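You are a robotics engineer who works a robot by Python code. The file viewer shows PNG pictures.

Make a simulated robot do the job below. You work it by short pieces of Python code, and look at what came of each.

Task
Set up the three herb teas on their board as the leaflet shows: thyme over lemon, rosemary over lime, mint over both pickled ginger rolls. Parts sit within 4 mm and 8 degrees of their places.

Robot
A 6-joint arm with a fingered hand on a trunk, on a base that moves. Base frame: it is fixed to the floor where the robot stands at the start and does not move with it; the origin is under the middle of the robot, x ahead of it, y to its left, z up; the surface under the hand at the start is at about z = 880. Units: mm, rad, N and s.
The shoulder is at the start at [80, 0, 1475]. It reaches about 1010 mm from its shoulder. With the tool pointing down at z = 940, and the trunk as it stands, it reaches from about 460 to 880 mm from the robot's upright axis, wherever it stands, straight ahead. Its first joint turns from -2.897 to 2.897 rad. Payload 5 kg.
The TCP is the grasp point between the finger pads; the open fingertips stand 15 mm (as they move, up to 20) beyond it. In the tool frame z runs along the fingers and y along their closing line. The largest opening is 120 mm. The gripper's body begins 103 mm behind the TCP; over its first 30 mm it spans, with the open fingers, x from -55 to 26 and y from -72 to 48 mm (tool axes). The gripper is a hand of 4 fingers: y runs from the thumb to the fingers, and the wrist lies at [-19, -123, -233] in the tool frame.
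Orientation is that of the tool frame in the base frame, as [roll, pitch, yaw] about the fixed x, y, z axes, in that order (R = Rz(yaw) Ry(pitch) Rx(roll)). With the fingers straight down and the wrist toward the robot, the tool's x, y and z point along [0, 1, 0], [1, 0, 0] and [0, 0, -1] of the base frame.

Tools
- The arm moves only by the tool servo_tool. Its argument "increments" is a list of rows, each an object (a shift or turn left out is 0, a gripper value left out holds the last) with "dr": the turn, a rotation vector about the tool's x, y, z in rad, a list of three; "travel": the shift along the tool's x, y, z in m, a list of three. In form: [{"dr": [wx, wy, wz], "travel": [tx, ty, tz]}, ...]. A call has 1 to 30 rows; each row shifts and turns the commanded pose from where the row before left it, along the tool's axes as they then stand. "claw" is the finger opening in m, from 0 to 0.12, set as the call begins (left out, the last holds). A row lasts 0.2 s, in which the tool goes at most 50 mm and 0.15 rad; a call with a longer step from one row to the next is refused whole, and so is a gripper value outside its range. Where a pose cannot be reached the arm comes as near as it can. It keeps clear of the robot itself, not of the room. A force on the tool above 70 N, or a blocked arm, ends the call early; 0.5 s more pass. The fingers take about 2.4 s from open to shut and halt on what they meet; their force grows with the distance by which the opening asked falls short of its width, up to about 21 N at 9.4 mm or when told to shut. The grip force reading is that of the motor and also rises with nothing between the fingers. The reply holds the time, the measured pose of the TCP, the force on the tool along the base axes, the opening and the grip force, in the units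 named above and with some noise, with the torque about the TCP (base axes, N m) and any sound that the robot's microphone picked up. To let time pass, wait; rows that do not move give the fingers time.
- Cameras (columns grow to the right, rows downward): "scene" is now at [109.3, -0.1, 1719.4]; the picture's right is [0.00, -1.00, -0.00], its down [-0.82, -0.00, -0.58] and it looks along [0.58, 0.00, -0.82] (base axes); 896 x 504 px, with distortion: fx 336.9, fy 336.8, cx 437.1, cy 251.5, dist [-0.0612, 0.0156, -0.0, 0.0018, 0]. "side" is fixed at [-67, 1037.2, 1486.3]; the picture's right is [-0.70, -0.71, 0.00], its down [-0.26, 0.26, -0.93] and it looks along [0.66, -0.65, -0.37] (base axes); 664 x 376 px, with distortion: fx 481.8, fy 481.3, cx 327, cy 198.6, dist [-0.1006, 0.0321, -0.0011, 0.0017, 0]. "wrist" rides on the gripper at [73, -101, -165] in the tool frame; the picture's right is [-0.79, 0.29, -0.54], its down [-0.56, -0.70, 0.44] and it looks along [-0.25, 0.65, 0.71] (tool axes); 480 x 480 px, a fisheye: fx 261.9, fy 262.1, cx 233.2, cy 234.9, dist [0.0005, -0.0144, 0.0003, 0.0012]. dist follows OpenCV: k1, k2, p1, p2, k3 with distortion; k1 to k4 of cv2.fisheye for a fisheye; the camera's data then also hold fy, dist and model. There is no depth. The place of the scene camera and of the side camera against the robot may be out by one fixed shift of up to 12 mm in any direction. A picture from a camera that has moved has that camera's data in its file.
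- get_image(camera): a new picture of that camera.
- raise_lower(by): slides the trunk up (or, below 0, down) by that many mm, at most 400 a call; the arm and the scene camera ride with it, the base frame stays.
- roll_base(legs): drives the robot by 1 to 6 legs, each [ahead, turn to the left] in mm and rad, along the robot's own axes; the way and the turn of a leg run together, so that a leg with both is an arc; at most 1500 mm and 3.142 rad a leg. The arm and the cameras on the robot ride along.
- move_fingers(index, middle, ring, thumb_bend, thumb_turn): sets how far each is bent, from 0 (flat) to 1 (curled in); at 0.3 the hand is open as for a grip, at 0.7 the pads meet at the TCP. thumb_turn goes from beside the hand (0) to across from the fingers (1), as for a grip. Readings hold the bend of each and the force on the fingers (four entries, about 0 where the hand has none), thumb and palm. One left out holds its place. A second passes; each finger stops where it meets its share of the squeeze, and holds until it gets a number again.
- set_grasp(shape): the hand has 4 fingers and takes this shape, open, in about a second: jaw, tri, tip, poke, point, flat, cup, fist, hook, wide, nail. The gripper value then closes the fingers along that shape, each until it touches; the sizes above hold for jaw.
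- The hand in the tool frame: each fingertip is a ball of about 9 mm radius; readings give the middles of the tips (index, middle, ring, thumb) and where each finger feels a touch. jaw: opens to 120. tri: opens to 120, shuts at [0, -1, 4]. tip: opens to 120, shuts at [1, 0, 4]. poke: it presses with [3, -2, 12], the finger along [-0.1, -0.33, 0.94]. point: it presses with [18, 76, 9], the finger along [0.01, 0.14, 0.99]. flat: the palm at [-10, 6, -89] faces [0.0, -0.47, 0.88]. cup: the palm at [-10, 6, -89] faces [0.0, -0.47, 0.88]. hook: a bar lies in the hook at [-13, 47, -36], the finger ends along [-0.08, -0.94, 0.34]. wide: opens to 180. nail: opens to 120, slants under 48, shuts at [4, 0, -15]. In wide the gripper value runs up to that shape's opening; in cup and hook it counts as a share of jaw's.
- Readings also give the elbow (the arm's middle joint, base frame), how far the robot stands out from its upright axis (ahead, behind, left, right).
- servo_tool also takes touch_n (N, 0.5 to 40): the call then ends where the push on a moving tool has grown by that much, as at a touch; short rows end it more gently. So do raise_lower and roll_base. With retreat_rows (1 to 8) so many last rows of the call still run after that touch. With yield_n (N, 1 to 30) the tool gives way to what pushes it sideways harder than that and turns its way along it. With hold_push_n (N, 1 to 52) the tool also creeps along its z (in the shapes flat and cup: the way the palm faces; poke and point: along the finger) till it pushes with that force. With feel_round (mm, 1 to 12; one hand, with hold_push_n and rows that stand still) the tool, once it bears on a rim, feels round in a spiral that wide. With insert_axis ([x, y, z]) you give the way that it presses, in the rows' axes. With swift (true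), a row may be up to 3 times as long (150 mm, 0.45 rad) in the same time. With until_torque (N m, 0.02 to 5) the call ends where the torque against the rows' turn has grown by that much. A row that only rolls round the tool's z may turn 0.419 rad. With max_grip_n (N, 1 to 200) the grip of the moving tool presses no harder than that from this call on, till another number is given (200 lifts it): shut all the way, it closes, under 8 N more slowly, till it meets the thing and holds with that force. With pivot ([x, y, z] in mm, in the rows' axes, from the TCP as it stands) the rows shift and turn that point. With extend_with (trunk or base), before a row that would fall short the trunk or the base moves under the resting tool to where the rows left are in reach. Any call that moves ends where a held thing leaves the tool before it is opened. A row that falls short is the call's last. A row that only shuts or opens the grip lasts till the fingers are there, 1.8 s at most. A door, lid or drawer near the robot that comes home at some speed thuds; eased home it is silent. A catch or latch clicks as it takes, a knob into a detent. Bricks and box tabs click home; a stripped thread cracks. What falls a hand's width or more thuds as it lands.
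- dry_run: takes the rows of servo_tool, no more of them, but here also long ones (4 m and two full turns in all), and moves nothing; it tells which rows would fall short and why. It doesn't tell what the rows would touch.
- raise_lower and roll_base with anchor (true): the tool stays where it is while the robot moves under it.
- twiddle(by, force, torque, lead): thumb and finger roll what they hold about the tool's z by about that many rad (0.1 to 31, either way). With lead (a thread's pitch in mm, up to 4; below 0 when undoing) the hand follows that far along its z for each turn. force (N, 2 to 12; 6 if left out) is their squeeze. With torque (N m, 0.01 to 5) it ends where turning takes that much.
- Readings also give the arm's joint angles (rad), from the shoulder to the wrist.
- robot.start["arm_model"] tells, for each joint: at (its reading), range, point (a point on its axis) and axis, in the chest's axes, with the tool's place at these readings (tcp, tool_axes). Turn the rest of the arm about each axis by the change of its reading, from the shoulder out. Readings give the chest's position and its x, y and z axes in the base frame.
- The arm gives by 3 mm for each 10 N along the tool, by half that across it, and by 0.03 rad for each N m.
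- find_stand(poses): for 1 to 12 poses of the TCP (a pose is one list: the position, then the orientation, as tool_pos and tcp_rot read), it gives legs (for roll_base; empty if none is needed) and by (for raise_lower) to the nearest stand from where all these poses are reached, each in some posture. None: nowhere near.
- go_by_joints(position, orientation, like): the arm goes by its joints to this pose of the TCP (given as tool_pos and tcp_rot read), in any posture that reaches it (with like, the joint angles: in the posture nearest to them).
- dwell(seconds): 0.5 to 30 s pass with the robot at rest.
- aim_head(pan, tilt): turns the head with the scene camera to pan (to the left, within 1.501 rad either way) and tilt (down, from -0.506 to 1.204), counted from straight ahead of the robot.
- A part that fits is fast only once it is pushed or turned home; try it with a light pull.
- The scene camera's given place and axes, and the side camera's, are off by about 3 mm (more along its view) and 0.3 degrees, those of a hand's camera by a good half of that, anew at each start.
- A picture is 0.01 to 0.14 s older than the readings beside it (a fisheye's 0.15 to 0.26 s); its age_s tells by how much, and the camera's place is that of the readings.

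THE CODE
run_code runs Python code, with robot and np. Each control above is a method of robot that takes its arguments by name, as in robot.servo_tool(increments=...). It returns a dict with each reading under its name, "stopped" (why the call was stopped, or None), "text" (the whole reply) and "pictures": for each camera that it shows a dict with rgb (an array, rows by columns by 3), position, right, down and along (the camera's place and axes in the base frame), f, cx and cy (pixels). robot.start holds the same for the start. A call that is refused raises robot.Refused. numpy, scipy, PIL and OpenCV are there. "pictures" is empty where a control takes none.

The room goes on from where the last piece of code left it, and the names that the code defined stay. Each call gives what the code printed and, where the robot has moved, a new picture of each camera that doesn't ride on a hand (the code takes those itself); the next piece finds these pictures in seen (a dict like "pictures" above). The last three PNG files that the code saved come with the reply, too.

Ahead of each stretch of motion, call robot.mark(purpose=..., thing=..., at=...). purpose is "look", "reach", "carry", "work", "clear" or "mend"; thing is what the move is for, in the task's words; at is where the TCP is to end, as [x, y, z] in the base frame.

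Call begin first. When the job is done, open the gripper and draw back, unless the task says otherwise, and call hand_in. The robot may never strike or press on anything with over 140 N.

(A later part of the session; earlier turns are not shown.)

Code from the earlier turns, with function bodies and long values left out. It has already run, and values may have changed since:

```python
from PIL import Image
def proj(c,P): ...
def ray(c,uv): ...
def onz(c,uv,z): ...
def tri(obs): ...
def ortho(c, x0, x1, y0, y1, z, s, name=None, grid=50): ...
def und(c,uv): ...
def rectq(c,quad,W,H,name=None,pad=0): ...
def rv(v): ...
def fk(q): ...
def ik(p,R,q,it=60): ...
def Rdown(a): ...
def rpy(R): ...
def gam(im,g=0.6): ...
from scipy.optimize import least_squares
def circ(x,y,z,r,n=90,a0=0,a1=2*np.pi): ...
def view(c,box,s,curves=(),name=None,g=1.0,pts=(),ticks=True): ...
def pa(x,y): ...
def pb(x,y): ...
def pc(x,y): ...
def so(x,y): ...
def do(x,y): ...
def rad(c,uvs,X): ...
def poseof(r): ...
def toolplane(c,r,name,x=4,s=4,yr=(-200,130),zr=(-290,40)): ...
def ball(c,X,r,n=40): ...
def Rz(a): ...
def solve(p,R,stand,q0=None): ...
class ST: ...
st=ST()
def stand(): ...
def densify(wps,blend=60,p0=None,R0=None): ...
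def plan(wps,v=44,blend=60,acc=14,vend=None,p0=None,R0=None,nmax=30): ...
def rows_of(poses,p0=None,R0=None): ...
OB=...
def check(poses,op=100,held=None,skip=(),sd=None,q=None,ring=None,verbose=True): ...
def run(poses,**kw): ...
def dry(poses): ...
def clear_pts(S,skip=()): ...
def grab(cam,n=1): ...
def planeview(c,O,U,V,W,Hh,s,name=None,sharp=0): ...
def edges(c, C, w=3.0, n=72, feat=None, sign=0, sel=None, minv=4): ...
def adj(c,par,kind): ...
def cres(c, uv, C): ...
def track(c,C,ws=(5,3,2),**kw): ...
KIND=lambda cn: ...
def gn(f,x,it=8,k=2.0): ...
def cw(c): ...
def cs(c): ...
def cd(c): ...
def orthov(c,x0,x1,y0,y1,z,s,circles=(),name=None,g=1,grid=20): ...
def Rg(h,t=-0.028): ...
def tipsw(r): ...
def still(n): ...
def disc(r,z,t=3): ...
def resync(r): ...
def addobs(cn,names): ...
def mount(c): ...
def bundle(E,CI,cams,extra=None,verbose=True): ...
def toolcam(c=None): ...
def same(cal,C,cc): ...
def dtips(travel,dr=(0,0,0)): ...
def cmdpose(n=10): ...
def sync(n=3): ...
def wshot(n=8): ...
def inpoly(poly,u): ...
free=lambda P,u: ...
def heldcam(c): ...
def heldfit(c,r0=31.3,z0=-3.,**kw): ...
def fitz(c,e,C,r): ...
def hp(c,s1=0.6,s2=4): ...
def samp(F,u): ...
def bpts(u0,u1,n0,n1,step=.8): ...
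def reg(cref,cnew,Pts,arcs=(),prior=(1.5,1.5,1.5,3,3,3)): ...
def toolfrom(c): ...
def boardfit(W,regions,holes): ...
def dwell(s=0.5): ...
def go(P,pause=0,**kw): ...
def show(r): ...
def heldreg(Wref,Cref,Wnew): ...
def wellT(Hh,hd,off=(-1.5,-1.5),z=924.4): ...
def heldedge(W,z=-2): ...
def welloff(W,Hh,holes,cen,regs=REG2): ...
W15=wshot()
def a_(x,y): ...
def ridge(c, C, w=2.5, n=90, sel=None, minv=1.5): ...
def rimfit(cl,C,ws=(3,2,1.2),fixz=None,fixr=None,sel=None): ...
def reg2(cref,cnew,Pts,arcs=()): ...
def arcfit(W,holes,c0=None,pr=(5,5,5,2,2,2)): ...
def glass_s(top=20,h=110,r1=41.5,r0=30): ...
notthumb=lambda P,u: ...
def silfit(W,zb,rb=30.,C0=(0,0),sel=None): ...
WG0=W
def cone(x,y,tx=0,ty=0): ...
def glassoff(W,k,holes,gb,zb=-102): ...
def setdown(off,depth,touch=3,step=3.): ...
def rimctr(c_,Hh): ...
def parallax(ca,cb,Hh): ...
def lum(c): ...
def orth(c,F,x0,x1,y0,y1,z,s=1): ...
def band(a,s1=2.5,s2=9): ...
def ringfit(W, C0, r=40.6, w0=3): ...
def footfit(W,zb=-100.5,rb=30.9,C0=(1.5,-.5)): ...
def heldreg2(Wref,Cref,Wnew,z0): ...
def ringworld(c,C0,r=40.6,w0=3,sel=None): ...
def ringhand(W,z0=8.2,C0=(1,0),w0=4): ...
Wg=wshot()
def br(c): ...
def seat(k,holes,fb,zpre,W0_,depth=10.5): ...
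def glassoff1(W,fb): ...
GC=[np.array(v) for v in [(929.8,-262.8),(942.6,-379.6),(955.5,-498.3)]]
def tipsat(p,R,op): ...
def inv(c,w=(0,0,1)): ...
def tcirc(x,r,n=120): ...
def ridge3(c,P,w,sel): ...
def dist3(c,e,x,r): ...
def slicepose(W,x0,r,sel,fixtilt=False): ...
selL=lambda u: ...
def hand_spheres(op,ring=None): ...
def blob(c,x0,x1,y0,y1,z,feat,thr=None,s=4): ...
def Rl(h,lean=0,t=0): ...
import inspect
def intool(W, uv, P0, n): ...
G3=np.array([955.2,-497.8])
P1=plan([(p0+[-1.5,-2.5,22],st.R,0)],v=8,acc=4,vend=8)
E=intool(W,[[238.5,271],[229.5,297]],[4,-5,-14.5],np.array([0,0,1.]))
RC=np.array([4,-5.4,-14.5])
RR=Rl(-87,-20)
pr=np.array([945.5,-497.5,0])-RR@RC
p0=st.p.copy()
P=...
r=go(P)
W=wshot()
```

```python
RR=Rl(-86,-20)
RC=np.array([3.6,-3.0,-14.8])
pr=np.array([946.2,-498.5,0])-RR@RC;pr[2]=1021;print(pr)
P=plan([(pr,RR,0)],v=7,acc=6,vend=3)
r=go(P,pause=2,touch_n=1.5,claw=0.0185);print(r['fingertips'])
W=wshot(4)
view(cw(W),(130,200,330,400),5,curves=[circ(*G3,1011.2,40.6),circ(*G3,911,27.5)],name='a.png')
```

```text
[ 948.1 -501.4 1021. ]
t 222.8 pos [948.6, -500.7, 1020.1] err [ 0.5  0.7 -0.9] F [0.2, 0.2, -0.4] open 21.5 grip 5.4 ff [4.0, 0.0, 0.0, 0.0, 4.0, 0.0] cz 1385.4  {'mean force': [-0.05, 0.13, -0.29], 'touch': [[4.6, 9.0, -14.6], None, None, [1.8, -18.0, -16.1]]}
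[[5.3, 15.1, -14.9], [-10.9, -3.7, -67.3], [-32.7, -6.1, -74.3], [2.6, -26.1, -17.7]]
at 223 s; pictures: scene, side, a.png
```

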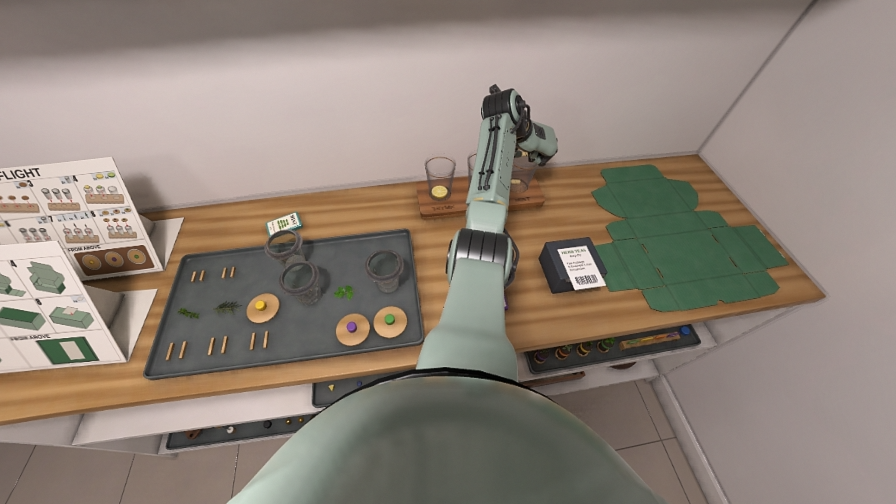

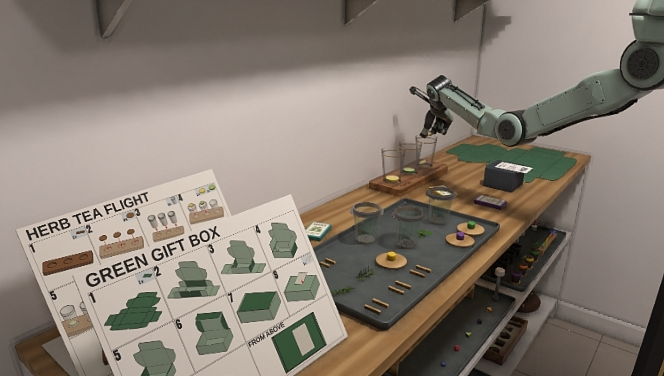

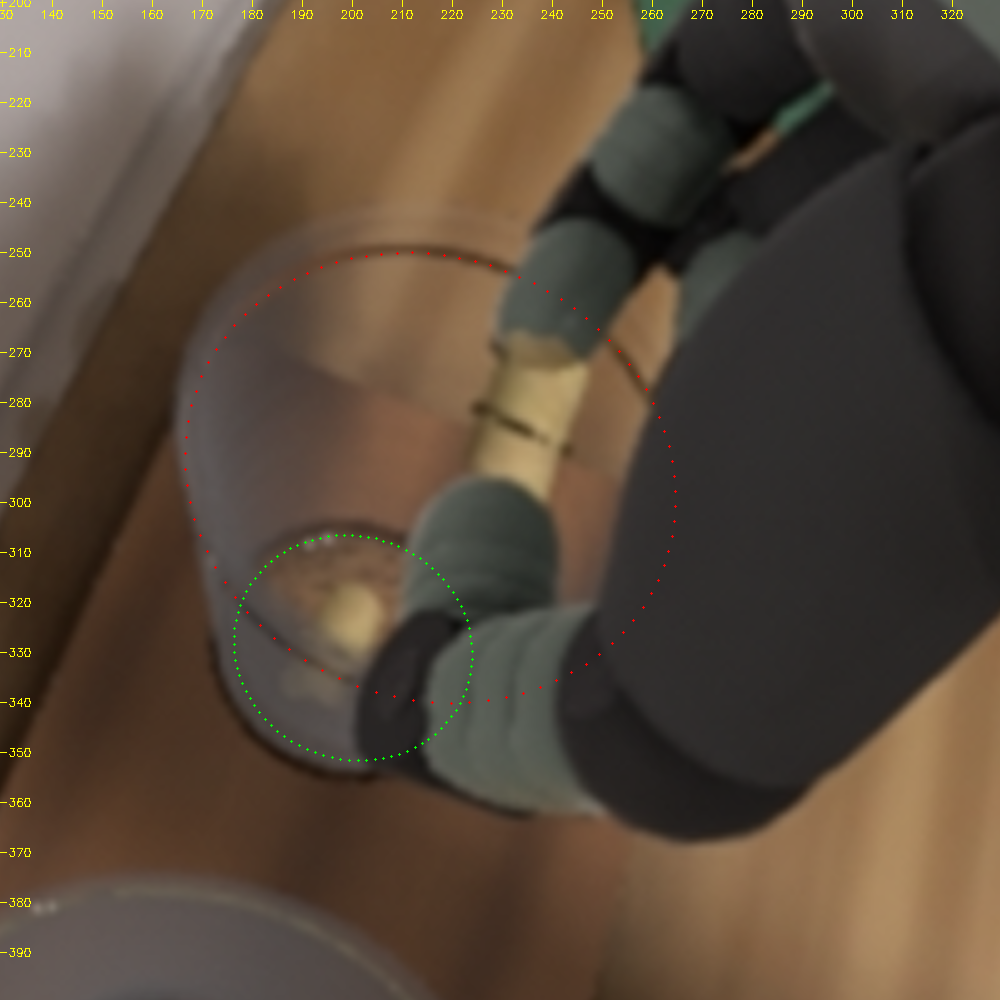

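```python
robot.mark(purpose='clear',thing='second pickled ginger roll',at=list(st.p))
r=run(still(4),claw=0.046)
dwell()
W=wshot();Wg6=W
view(cw(W),(130,200,330,400),5,curves=[circ(*G3,1011.2,40.6),circ(*G3,911,27.5)],name='a.png')
S8=cs(grab('scene',10));D8=cd(grab('side',10))
u=proj(S8,np.r_[G3,930]);view(S8,(u[0]-35,u[1]-35,u[0]+35,u[1]+35),10,name='b.png')
u=proj(D8,np.r_[G3,930]);view(D8,(u[0]-35,u[1]-35,u[0]+35,u[1]+35),10,name='c.png')
```

```text
t 224.8 pos [948.6, -500.5, 1020.5] err [ 0.5  0.9 -0.5] F [1.5, 0.1, 0.6] open 47.6 grip 0.2 ff [0.0, 0.0, 0.1, 0.1, 0.7, 0.0] cz 1385.4  {'mean force': [-0.04, -0.01, 0.47], 'touch': [None, None, None, [-5.4, -37.5, -4.3]], 'heard': 'thud'}
at 225 s; pictures: scene, side, a.png, b.png, c.png
```

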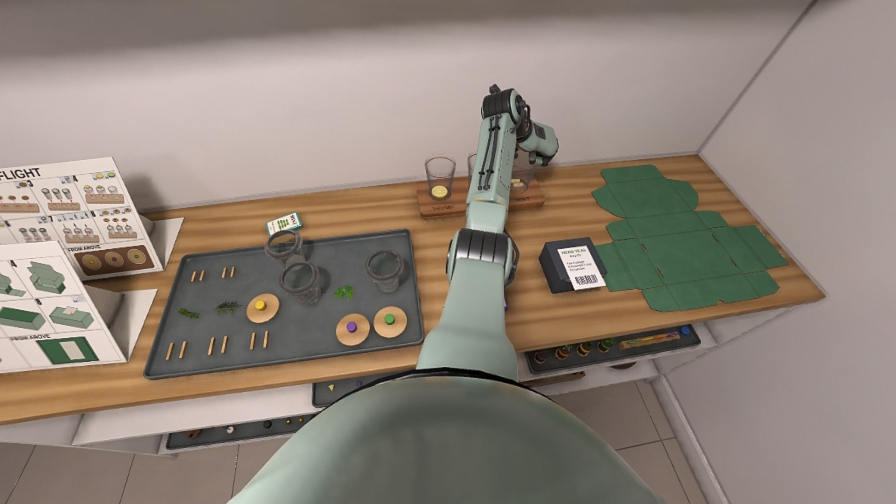

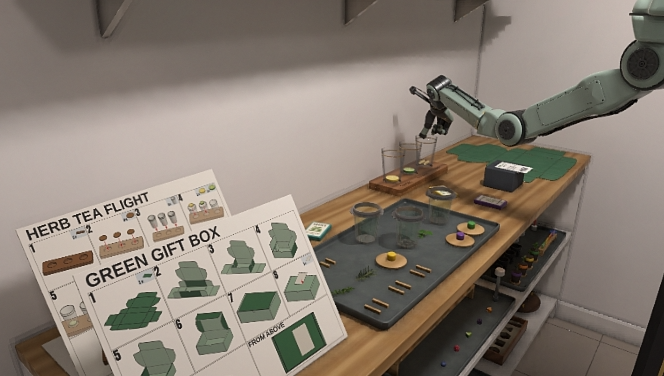

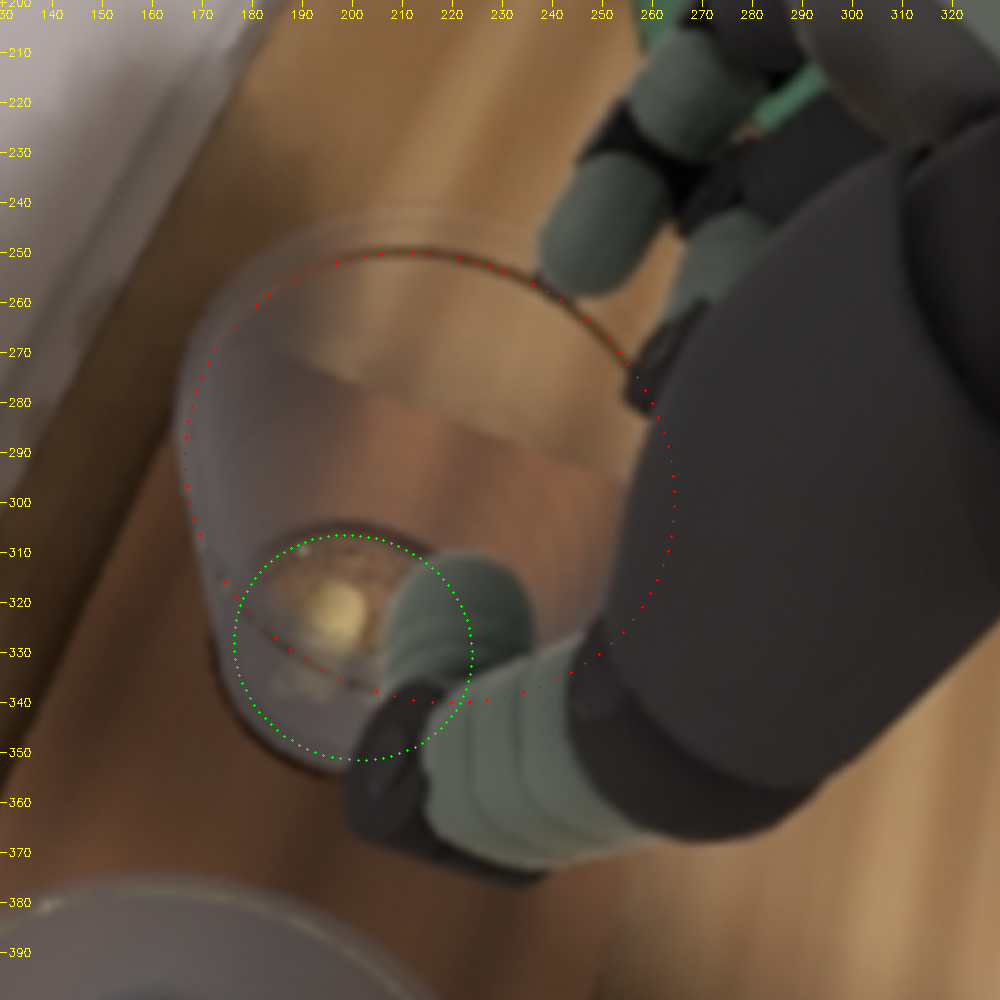

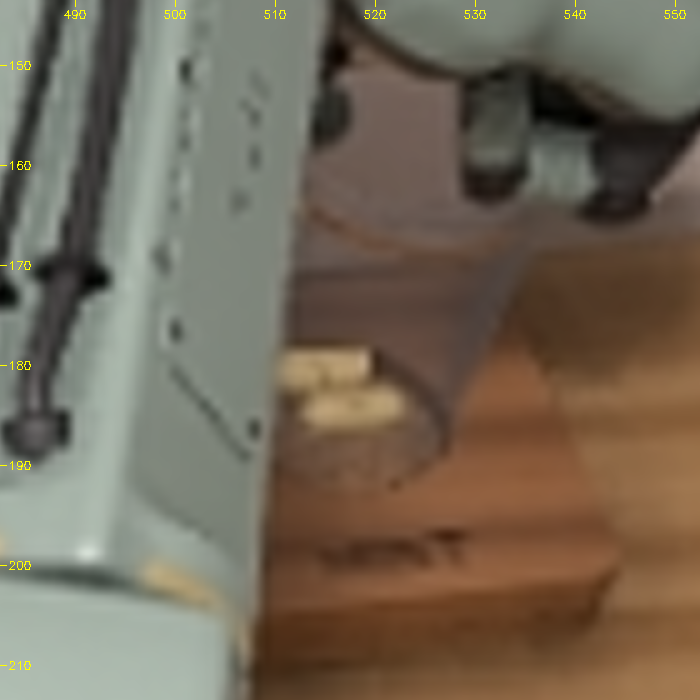

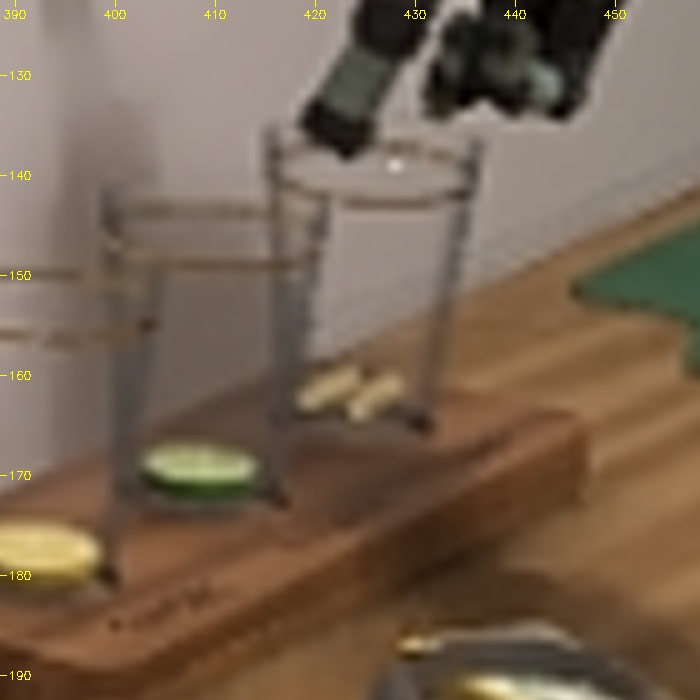

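```python
names=[k for k,v in globals().items() if isinstance(v,dict) and 'rgb' in v and k.startswith('W') and v['rgb'].shape[0]==480]
for nm in names:
    c=cw(globals()[nm]);out=[]
    for k in('i1','i2','i3'):
        X=np.r_[OB[k][:2],970];u=proj(c,X);d=np.linalg.norm(X-c['position'])
        if 40<u[0]<440 and 40<u[1]<440 and d<330 and np.dot(X-c['position'],c['along'])>0: out.append((k,u.round(0).tolist(),round(d),round(c['position'][2])))
    if out: print(nm,out)
ims=[]
for k in('i1','i2','i3'):
    u=proj(D8,np.r_[OB[k][:2],940]);ims.append(view(D8,(u[0]-26,u[1]-30,u[0]+26,u[1]+30),9))
Image.fromarray(np.hstack([i[:530,:460] for i in ims])).save('a.png')
```

```text
W1 [('i2', [226.0, 387.0], 307, 1231)]
W5 [('i1', [96.0, 221.0], 283, 1216), ('i2', [75.0, 332.0], 247, 1216), ('i3', [248.0, 415.0], 306, 1216)]
W6 [('i1', [103.0, 222.0], 283, 1216), ('i2', [82.0, 332.0], 247, 1216), ('i3', [253.0, 414.0], 308, 1216)]
W11 [('i2', [420.0, 418.0], 309, 1066)]
W15 [('i2', [396.0, 381.0], 246, 1067)]
WG0 [('i3', [267.0, 411.0], 224, 1140)]
WG1 [('i3', [259.0, 415.0], 232, 1151)]
Wg [('i1', [158.0, 202.0], 233, 1152), ('i2', [97.0, 322.0], 184, 1152)]
WA [('i1', [342.0, 317.0], 244, 1053)]
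Wg1 [('i1', [372.0, 309.0], 234, 1023)]
at 225 s; pictures: a.png
```

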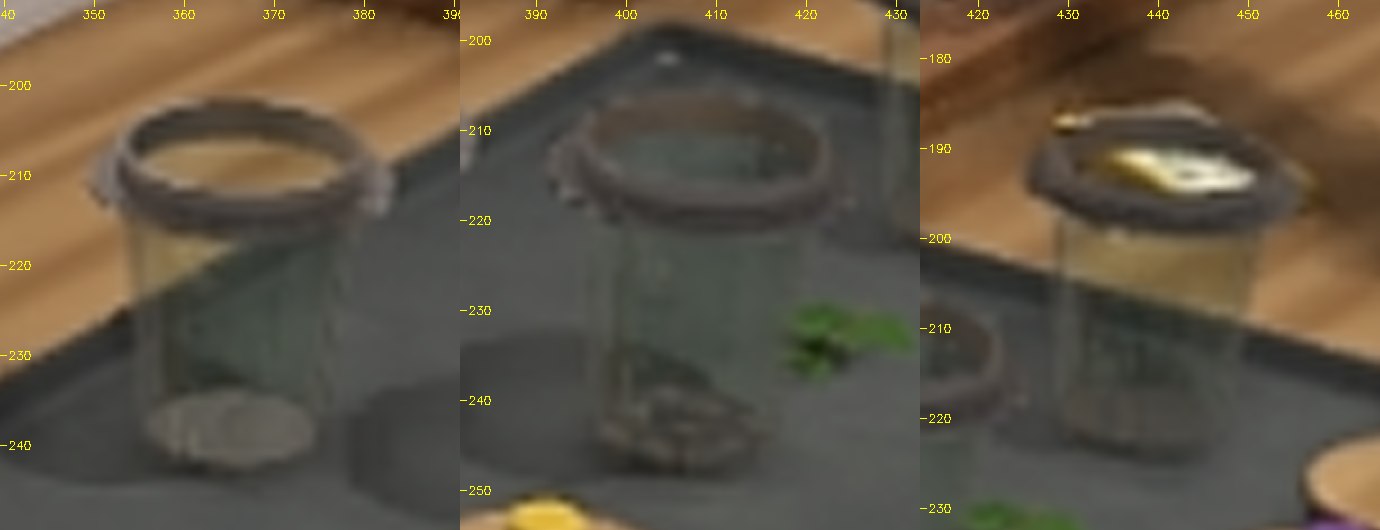

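```python
view(cw(Wg),(30,130,250,420),4,name='a.png',g=.8)
view(cw(WG0),(190,330,350,480),6,name='b.png',g=.8)
view(cw(W15),(300,290,480,460),6,name='c.png',g=.8)
```

```text
at 225 s; pictures: a.png, b.png, c.png
```

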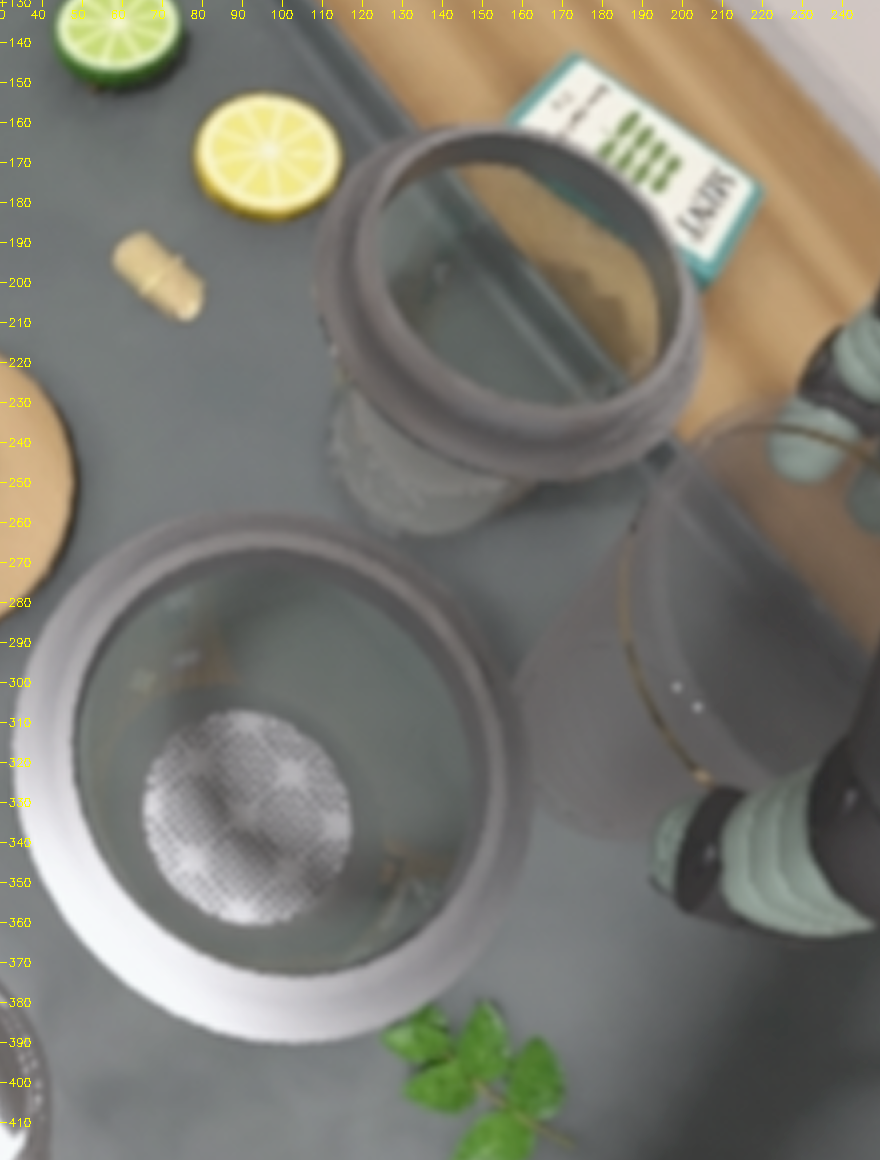

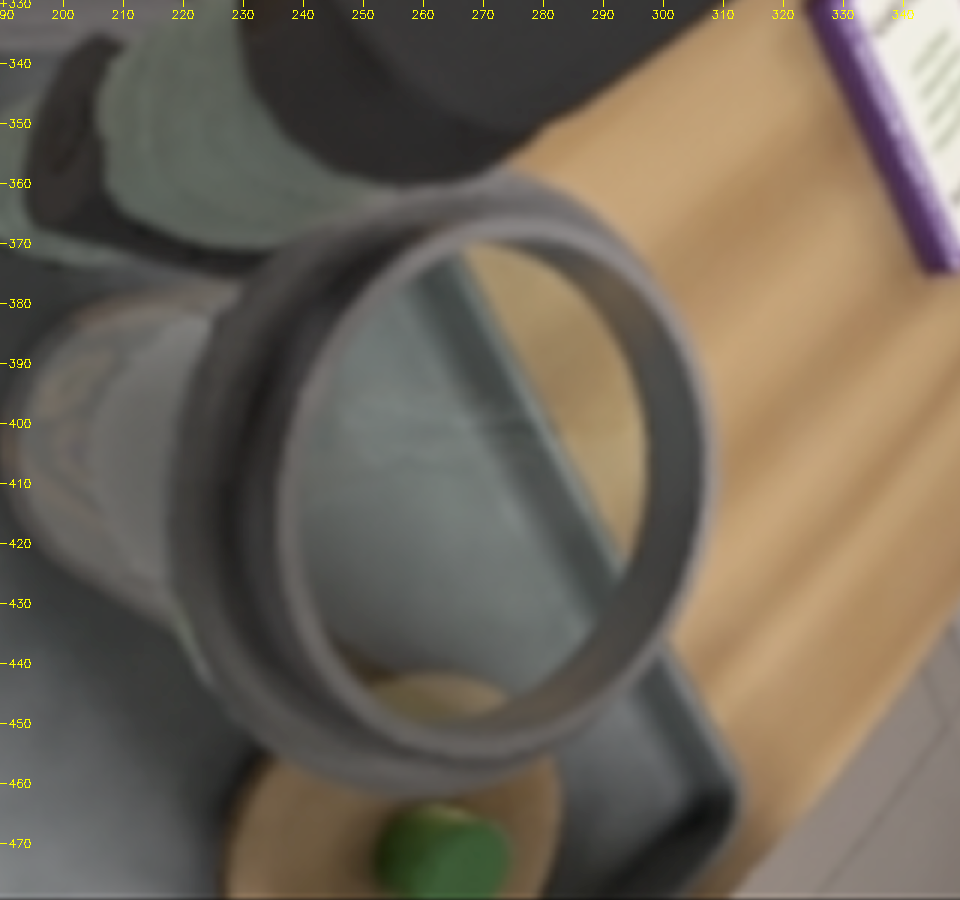

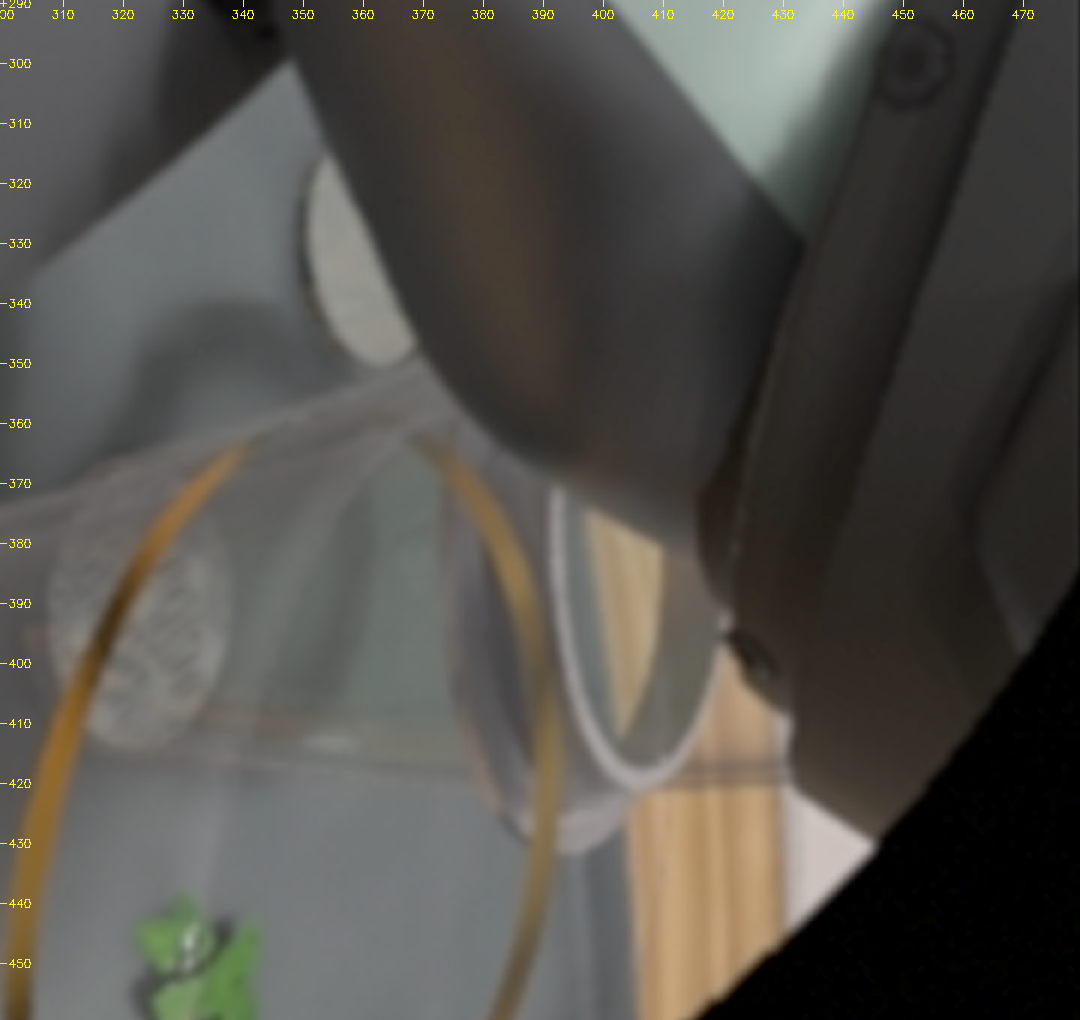

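```python
def px(pts,x0,y0,s): return np.array(pts,float)/s+[x0-.5,y0-.5]
# Wg picture (box 30,130, s=4), WG0 picture (190,330, s=6)
obs=[]
cg=cw(Wg);c0=cw(WG0)
data={
 ('g','i2','in'):px([(73,740),(110,615),(180,565),(260,549),(370,585),(450,670),(487,780),(455,885),(380,955),(280,976),(170,930),(100,850)],30,130,4),
 ('g','i2','fl'):px([(12,740),(50,615),(140,545),(250,513),(330,525),(530,780),(500,895),(300,1043),(170,1010),(50,895)],30,130,4),
 ('g','i1','in'):px([(381,230),(400,175),(480,139),(560,150),(640,205),(680,290),(665,365),(590,405),(500,392),(420,335)],30,130,4),
 ('g','i1','fl'):px([(313,260),(330,195),(365,150),(345,365),(430,440),(560,480),(640,465),(690,400)],30,130,4),
 ('0','i3','in'):px([(296,520),(320,390),(390,280),(490,233),(600,270),(675,360),(703,460),(670,590),(580,695),(470,737),(370,700),(315,620)],190,330,6),
 ('0','i3','out'):px([(278,520),(305,380),(380,265),(490,215),(690,350),(717,460),(680,600),(590,710),(470,757),(360,715),(295,620)],190,330,6),
 ('0','i3','fl'):px([(167,520),(185,390),(240,280),(330,205),(490,172),(570,190),(200,660),(270,745),(410,795),(500,782)],190,330,6)}
cams={'g':cg,'0':c0}
def res(x):
    cen={'i1':x[0:2],'i2':x[2:4],'i3':x[4:6]};ri,ro,rf,zf=x[6:10];out=[]
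    for (cn,k,w),uv in data.items():
        z,r_={'in':(ZT,ri),'out':(ZT,ro),'fl':(zf,rf)}[w]
        Pw=onz(cams[cn],uv,z);out+=list(np.hypot(*(Pw[:,:2]-cen[k]).T)-r_)
    return np.array(out)
for ZT in(976,979,982,985):
    s=least_squares(res,[710,130,612,72,638,-121,34,37,44,970],loss='soft_l1');print(ZT,s.x.round(1),np.std(s.fun).round(2))
```

```text
976 [ 715.4  132.   613.5   72.   636.  -125.    35.4   38.4   47.2  966.2] 0.73
979 [ 713.2  130.7  613.    71.8  637.6 -122.8   34.8   37.7   46.3  969.4] 0.71
982 [ 710.9  129.4  612.5   71.6  639.1 -120.5   34.2   37.    45.5  972.6] 0.7
985 [ 708.7  128.2  612.    71.3  640.7 -118.3   33.6   36.3   44.7  975.8] 0.69
at 225 s; pictures: none, as the robot has not moved
```

```python
IN={'i1':np.array([710.5,129.6]),'i2':np.array([612.4,71.7]),'i3':np.array([638.8,-120.7])}
x,y,h,cz=stand()
for dz in(0,40,70):
    sd=(x,y,h,cz+dz);print('trunk',dz)
    for nm,xy,hd in(('i3',IN['i3'],5),('i2',IN['i2'],25),('i1',IN['i1'],25),('G3',GC[2],-15),('G2',GC[1],-8),('G1',GC[0],0)):
        o=[]
        for z in((973,1030,1080,1130) if nm[0]=='i' else (1025,1080,1135)):
            q,e,_=solve(np.r_[xy,z],Rg(hd,0),sd);o.append((z,round(e,1),q[3].round(2),q[5].round(2)))
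        print(' ',nm,[(a,float(b),float(c),float(d)) for a,b,c,d in o])
```

```text
trunk 0
  i3 [(973, 0.0, 2.27, -1.74), (1030, 0.0, 2.34, -1.93), (1080, 27.6, 2.38, -2.01), (1130, 88.8, 2.42, -2.01)]
  i2 [(973, 0.0, 2.11, -1.7), (1030, 0.0, 2.17, -1.86), (1080, 0.0, 2.21, -2.0), (1130, 46.1, 2.24, -2.01)]
  i1 [(973, 0.0, 1.73, -1.55), (1030, 0.0, 1.79, -1.69), (1080, 0.0, 1.83, -1.81), (1130, 0.0, 1.84, -1.91)]
  G3 [(1025, 0.0, 0.84, -1.21), (1080, 0.0, 0.9, -1.32), (1135, 0.0, 0.93, -1.41)]
  G2 [(1025, 0.0, 1.14, -1.36), (1080, 0.0, 1.19, -1.47), (1135, 0.0, 1.21, -1.57)]
  G1 [(1025, 0.0, 1.29, -1.44), (1080, 0.0, 1.34, -1.55), (1135, 0.0, 1.36, -1.64)]
trunk 40
  i3 [(973, 0.0, 2.2, -1.61), (1030, 0.0, 2.29, -1.8), (1080, 0.0, 2.35, -1.96), (1130, 39.1, 2.39, -2.01)]
  i2 [(973, 0.0, 2.05, -1.58), (1030, 0.0, 2.13, -1.75), (1080, 0.0, 2.18, -1.89), (1130, 8.3, 2.22, -2.01)]
  i1 [(973, 0.0, 1.67, -1.45), (1030, 0.0, 1.75, -1.6), (1080, 0.0, 1.8, -1.71), (1130, 0.0, 1.83, -1.83)]
  G3 [(1025, 0.0, 0.76, -1.11), (1080, 0.0, 0.86, -1.24), (1135, 0.0, 0.91, -1.34)]
  G2 [(1025, 0.0, 1.09, -1.28), (1080, 0.0, 1.16, -1.39), (1135, 0.0, 1.2, -1.5)]
  G1 [(1025, 0.0, 1.25, -1.35), (1080, 0.0, 1.31, -1.47), (1135, 0.0, 1.35, -1.57)]
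trunk 70
  i3 [(973, 0.0, 2.15, -1.52), (1030, 0.0, 2.25, -1.7), (1080, 0.0, 2.31, -1.86), (1130, 5.4, 2.36, -2.01)]
  i2 [(973, 0.0, 2.0, -1.49), (1030, 0.0, 2.09, -1.66), (1080, 0.0, 2.15, -1.81), (1130, 0.0, 2.2, -1.95)]
  i1 [(973, 0.0, 1.62, -1.38), (1030, 0.0, 1.71, -1.52), (1080, 0.0, 1.77, -1.64), (1130, 0.0, 1.81, -1.76)]
  G3 [(1025, 0.0, 0.68, -1.03), (1080, 0.0, 0.81, -1.17), (1135, 0.0, 0.89, -1.29)]
  G2 [(1025, 0.0, 1.04, -1.2), (1080, 0.0, 1.13, -1.33), (1135, 0.0, 1.18, -1.44)]
  G1 [(1025, 0.0, 1.2, -1.28), (1080, 0.0, 1.28, -1.41), (1135, 0.0, 1.33, -1.52)]
at 225 s; pictures: none, as the robot has not moved
```

```python
p0=st.p.copy()
R3=Rg(5,0);ph=np.r_[IN['i3']+[1,0],1018]
P=plan([(p0+[-6,4,40],Rl(-82,-19),25),(np.array([800,-320,1062]),Rl(-40,-9),80),(ph+[20,-25,22],Rg(0,0),30),(ph,R3,0)],v=44,acc=12,vend=8)
check(P,48);print([p.round(0) for p,R in P])
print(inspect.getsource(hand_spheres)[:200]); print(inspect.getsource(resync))
```

```text
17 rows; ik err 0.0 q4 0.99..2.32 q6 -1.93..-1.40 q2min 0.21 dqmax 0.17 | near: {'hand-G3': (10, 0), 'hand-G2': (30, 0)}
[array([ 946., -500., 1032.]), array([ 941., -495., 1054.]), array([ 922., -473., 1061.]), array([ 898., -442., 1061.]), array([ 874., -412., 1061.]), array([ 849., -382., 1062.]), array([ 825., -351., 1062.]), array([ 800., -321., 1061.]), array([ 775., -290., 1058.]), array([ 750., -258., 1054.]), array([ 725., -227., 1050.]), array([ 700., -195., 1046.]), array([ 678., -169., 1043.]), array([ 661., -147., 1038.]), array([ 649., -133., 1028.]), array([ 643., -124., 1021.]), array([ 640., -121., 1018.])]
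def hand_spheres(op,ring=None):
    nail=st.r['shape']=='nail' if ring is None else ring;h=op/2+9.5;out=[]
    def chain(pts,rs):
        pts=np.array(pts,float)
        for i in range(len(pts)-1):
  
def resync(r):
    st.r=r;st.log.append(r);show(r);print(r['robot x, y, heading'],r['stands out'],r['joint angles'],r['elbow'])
at 225 s; pictures: none, as the robot has not moved
```

```python
robot.mark(purpose='reach',thing='infuser for the mint glass',at=[640,-121,973])
r=go(P)
r=robot.set_grasp(shape='tri');resync(r);print(r['fingertips'])
W=wshot();WI3=W
def infcurves(xy,zf=972.6): return [circ(*xy,zf,45.5),circ(*xy,zf+9.4,34.2),circ(*xy,zf-86,25)]
view(cw(W),(100,170,340,400),4.5,curves=infcurves(IN['i3']),name='a.png',g=.8)
```

```text
t 228.9 pos [638.0, -120.1, 1017.6] err [-1.8  0.6 -0.4] F [-0.3, 0.1, 0.1] open 46.5 grip 0.1 ff [0.0, 0.1, 0.1, 0.1, 0.0, 0.1] cz 1385.4  
t 229.8 pos [638.5, -120.4, 1017.7] err [-1.3  0.3 -0.3] F [0.0, -0.3, 0.6] open 108.9 grip 0.1 ff [0.0, 0.1, 0.0, 0.0, 0.1, 0.0] cz 1385.4  
[98.3, -222.5, -0.046] [624.0, 296.0, 338.0, 338.0] [-0.272, 0.202, 0.0, 2.33, -0.089, -1.89, 0.084] [297.1, -201.9, 993.9]
[[10.8, 66.0, 4.6], [-12.1, 59.7, 5.1], [-32.9, -9.0, -64.7], [1.3, -68.8, 3.1]]
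at 230 s; pictures: scene, side, a.png
```

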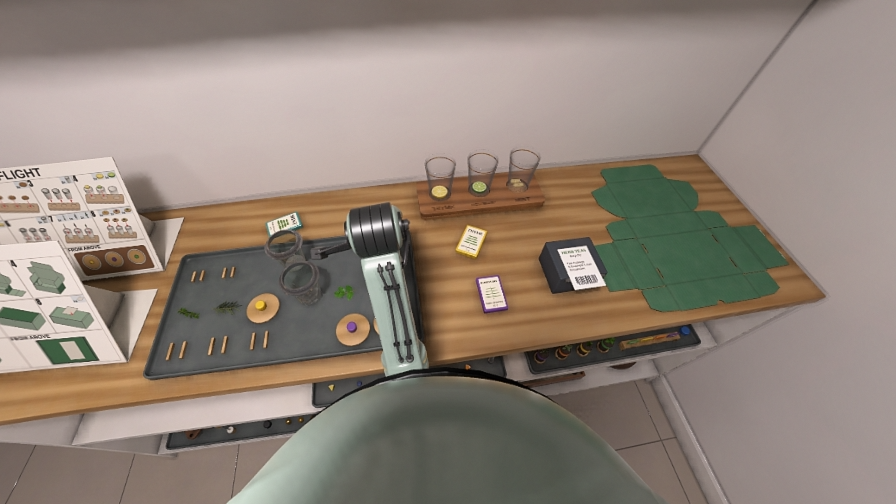

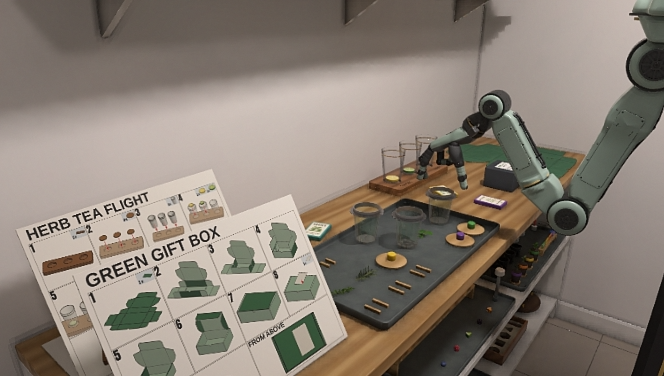

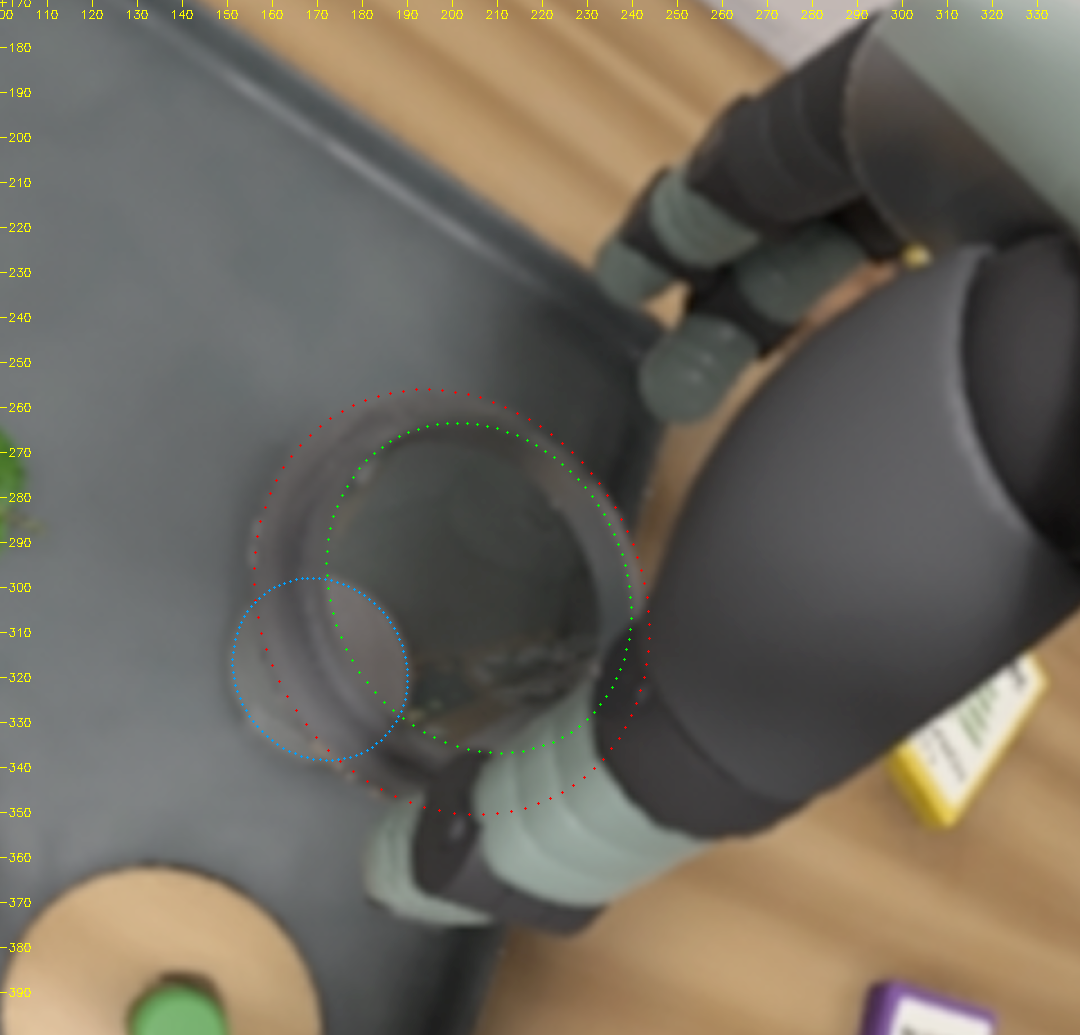

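```python
pg=np.r_[IN['i3']+[0.6,0.3],973.0]
P=plan([(pg,R3,0)],v=16,acc=8,vend=5);check(P,110,skip=('i3',))
r=go(P,touch_n=3,claw=0.108)
r=run(still(5),claw=0.06,max_grip_n=8);print(r['fingertips'])
W=wshot();WI3b=W
view(cw(W),(130,170,340,400),4.5,curves=infcurves(IN['i3']),name='a.png',g=.8)
```

```text
5 rows; ik err 0.0 q4 2.26..2.31 q6 -1.86..-1.74 q2min 0.12 dqmax 0.05 | near: {}
t 232.3 pos [638.1, -119.5, 973.0] err [-1.3  0.9  0. ] F [0.0, -0.6, -0.5] open 107.4 grip 0.0 ff [0.0, 0.0, 0.0, 0.0, 0.1, 0.0] cz 1385.4  
t 234.3 pos [638.4, -119.5, 972.8] err [-1.   0.9 -0.2] F [0.0, 0.4, 0.7] open 81.1 grip 7.9 ff [4.8, 1.9, 0.0, 0.0, 7.1, 0.0] cz 1385.4  {'mean force': [0.01, 0.1, 0.1], 'touch': [[11.5, 44.4, -2.7], [-10.1, 44.0, -3.0], None, [1.0, -45.3, 0.4]]}
[[10.9, 48.9, 5.6], [-10.5, 47.9, 4.3], [-32.5, -7.0, -75.9], [-0.2, -51.9, 4.2]]
at 234 s; pictures: scene, side, a.png
```

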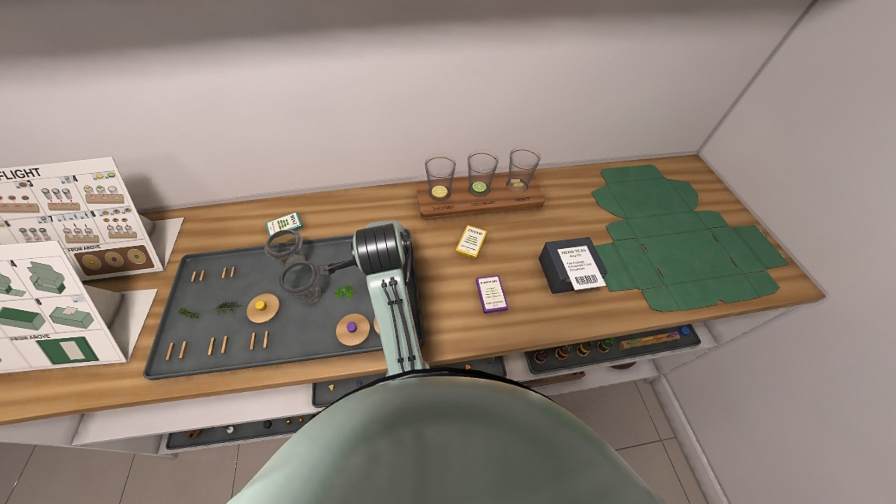

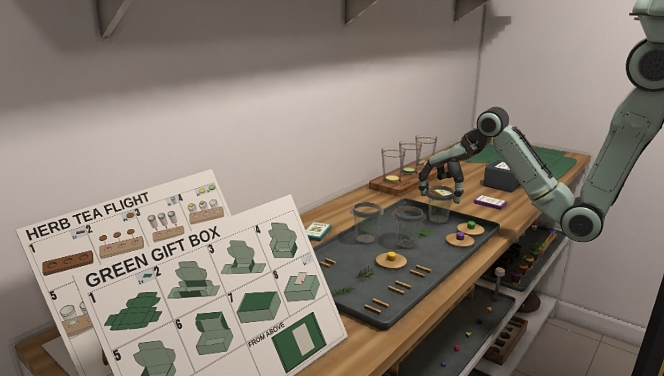

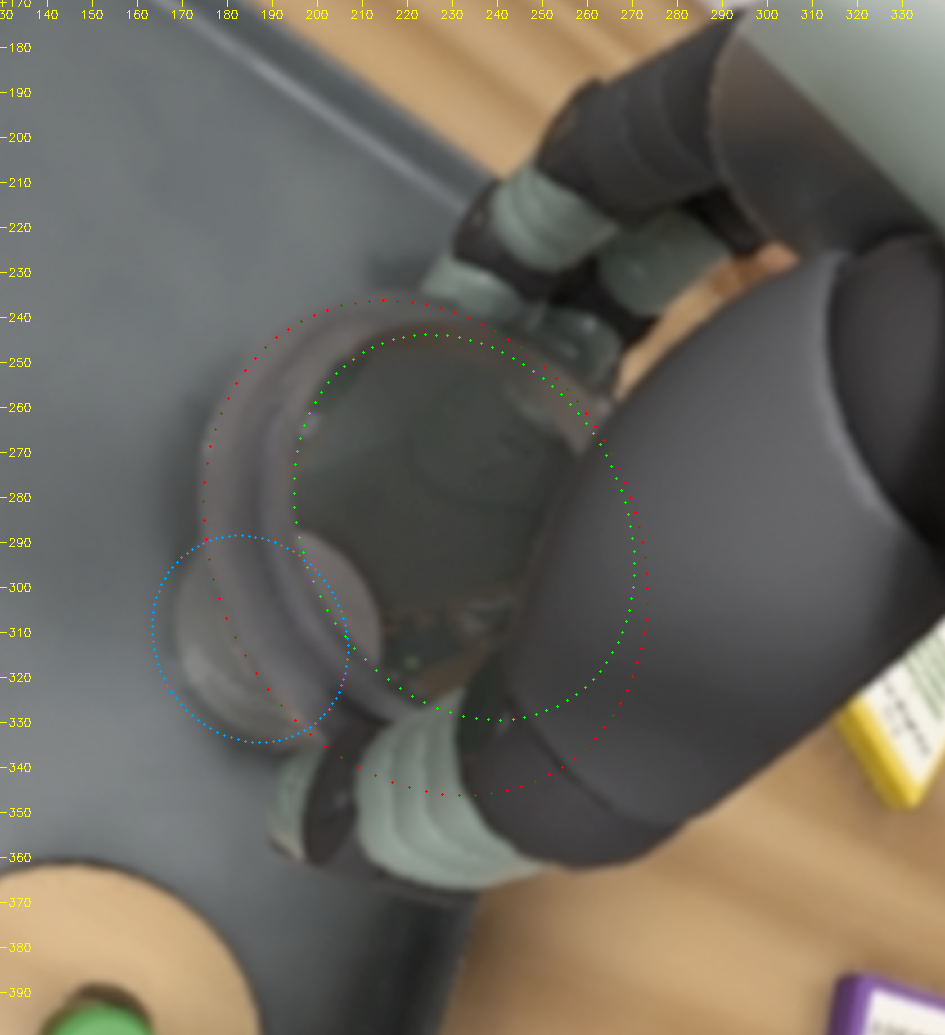

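```python
inf_s=np.vstack([disc(46,-1),disc(35,15),disc(31,50),disc(28,86)])
OB.pop('i3',None)
p0=st.p.copy();R3p=Rg(-14,0)
pr=np.r_[G3+[0,0],1128]
P1=plan([(p0+[1,-0.5,22],st.R,0)],v=10,acc=5,vend=10)
P2=plan([(p0+[12,-14,60],Rg(3,0),30),(np.array([800,-330,1128]),Rg(-7,0),70),(pr+[-25,18,8],Rg(-13,0),25),(pr,R3p,0)],v=38,acc=11,vend=6,p0=P1[-1][0],R0=P1[-1][1])
P=P1+P2;check(P,84,held=inf_s);print([p.round(0) for p,R in P])
```

```text
23 rows; ik err 0.0 q4 0.92..2.30 q6 -1.96..-1.40 q2min 0.13 dqmax 0.13 | near: {'hand-wall': (16, 22), 'held-G3': (14, 22), 'held-G2': (20, 16), 'held-top': (7, 0)}
[array([ 640., -120.,  976.]), array([ 640., -121.,  983.]), array([ 640., -121.,  990.]), array([ 640., -121.,  995.]), array([ 643., -124., 1004.]), array([ 650., -133., 1022.]), array([ 665., -152., 1041.]), array([ 685., -179., 1054.]), array([ 705., -205., 1067.]), array([ 726., -232., 1080.]), array([ 746., -259., 1093.]), array([ 766., -285., 1106.]), array([ 787., -312., 1117.]), array([ 809., -340., 1125.]), array([ 832., -367., 1129.]), array([ 856., -394., 1131.]), array([ 879., -421., 1133.]), array([ 900., -446., 1134.]), array([ 918., -466., 1135.]), array([ 933., -480., 1134.]), array([ 945., -490., 1131.]), array([ 952., -496., 1129.]), array([ 955., -498., 1128.])]
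at 234 s; pictures: none, as the robot has not moved
```

```python
robot.mark(purpose='carry',thing='infuser for the mint glass',at=[955,-498,1030])
r=go(P);dwell();print(st.r['fingertips'],st.r.get('touch'),st.r['mean force'])
W=wshot();WI3c=W
def infpose(x):  # x: flange centre in tool frame, and two tilts
    return np.array(x[:3]),rv([x[3],x[4],0])
def infmodel(x,p=None,R=None):
    c0,Q=infpose(x);out=[]
    for r_,d in((45.5,0),(34.2,-9.4),(25,86)):
        T=circ(0,0,d,r_)@Q.T+c0
        out.append(T@Rdown(0).T if p is None else T@R.T+p)
    return out
view(heldcam(W),(120,200,300,380),6,curves=infmodel([0,-0.5,-1.3,0,0]),name='a.png',g=.8)
view(cw(W),(120,200,300,380),6,curves=[circ(*G3,1011.2,40.6),circ(*G3,1023,42)],name='b.png',g=.8)
D9=cd(grab('side',10));u=proj(D9,np.r_[G3,1060]);view(D9,(u[0]-35,u[1]-45,u[0]+35,u[1]+45),10,name='c.png')
```

```text
t 239.4 pos [955.4, -496.7, 1126.8] err [ 0.2  1.1 -1.2] F [-0.2, 0.1, -0.9] open 80.7 grip 7.9 ff [4.9, 1.2, 0.1, 0.0, 6.3, 0.0] cz 1385.4  {'touch': [[11.1, 44.5, -2.8], [-10.2, 44.6, -4.0], None, [2.6, -44.2, 1.2]]}
[[10.9, 48.9, 5.6], [-11.8, 47.3, 4.5], [-34.1, -5.2, -78.1], [0.6, -51.0, 4.0]] [[10.9, 45.2, -2.2], [-10.4, 45.4, -3.5], None, [2.2, -44.4, -0.3]] [0.17, -0.39, -0.73]
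at 240 s; pictures: scene, side, a.png, b.png, c.png
```

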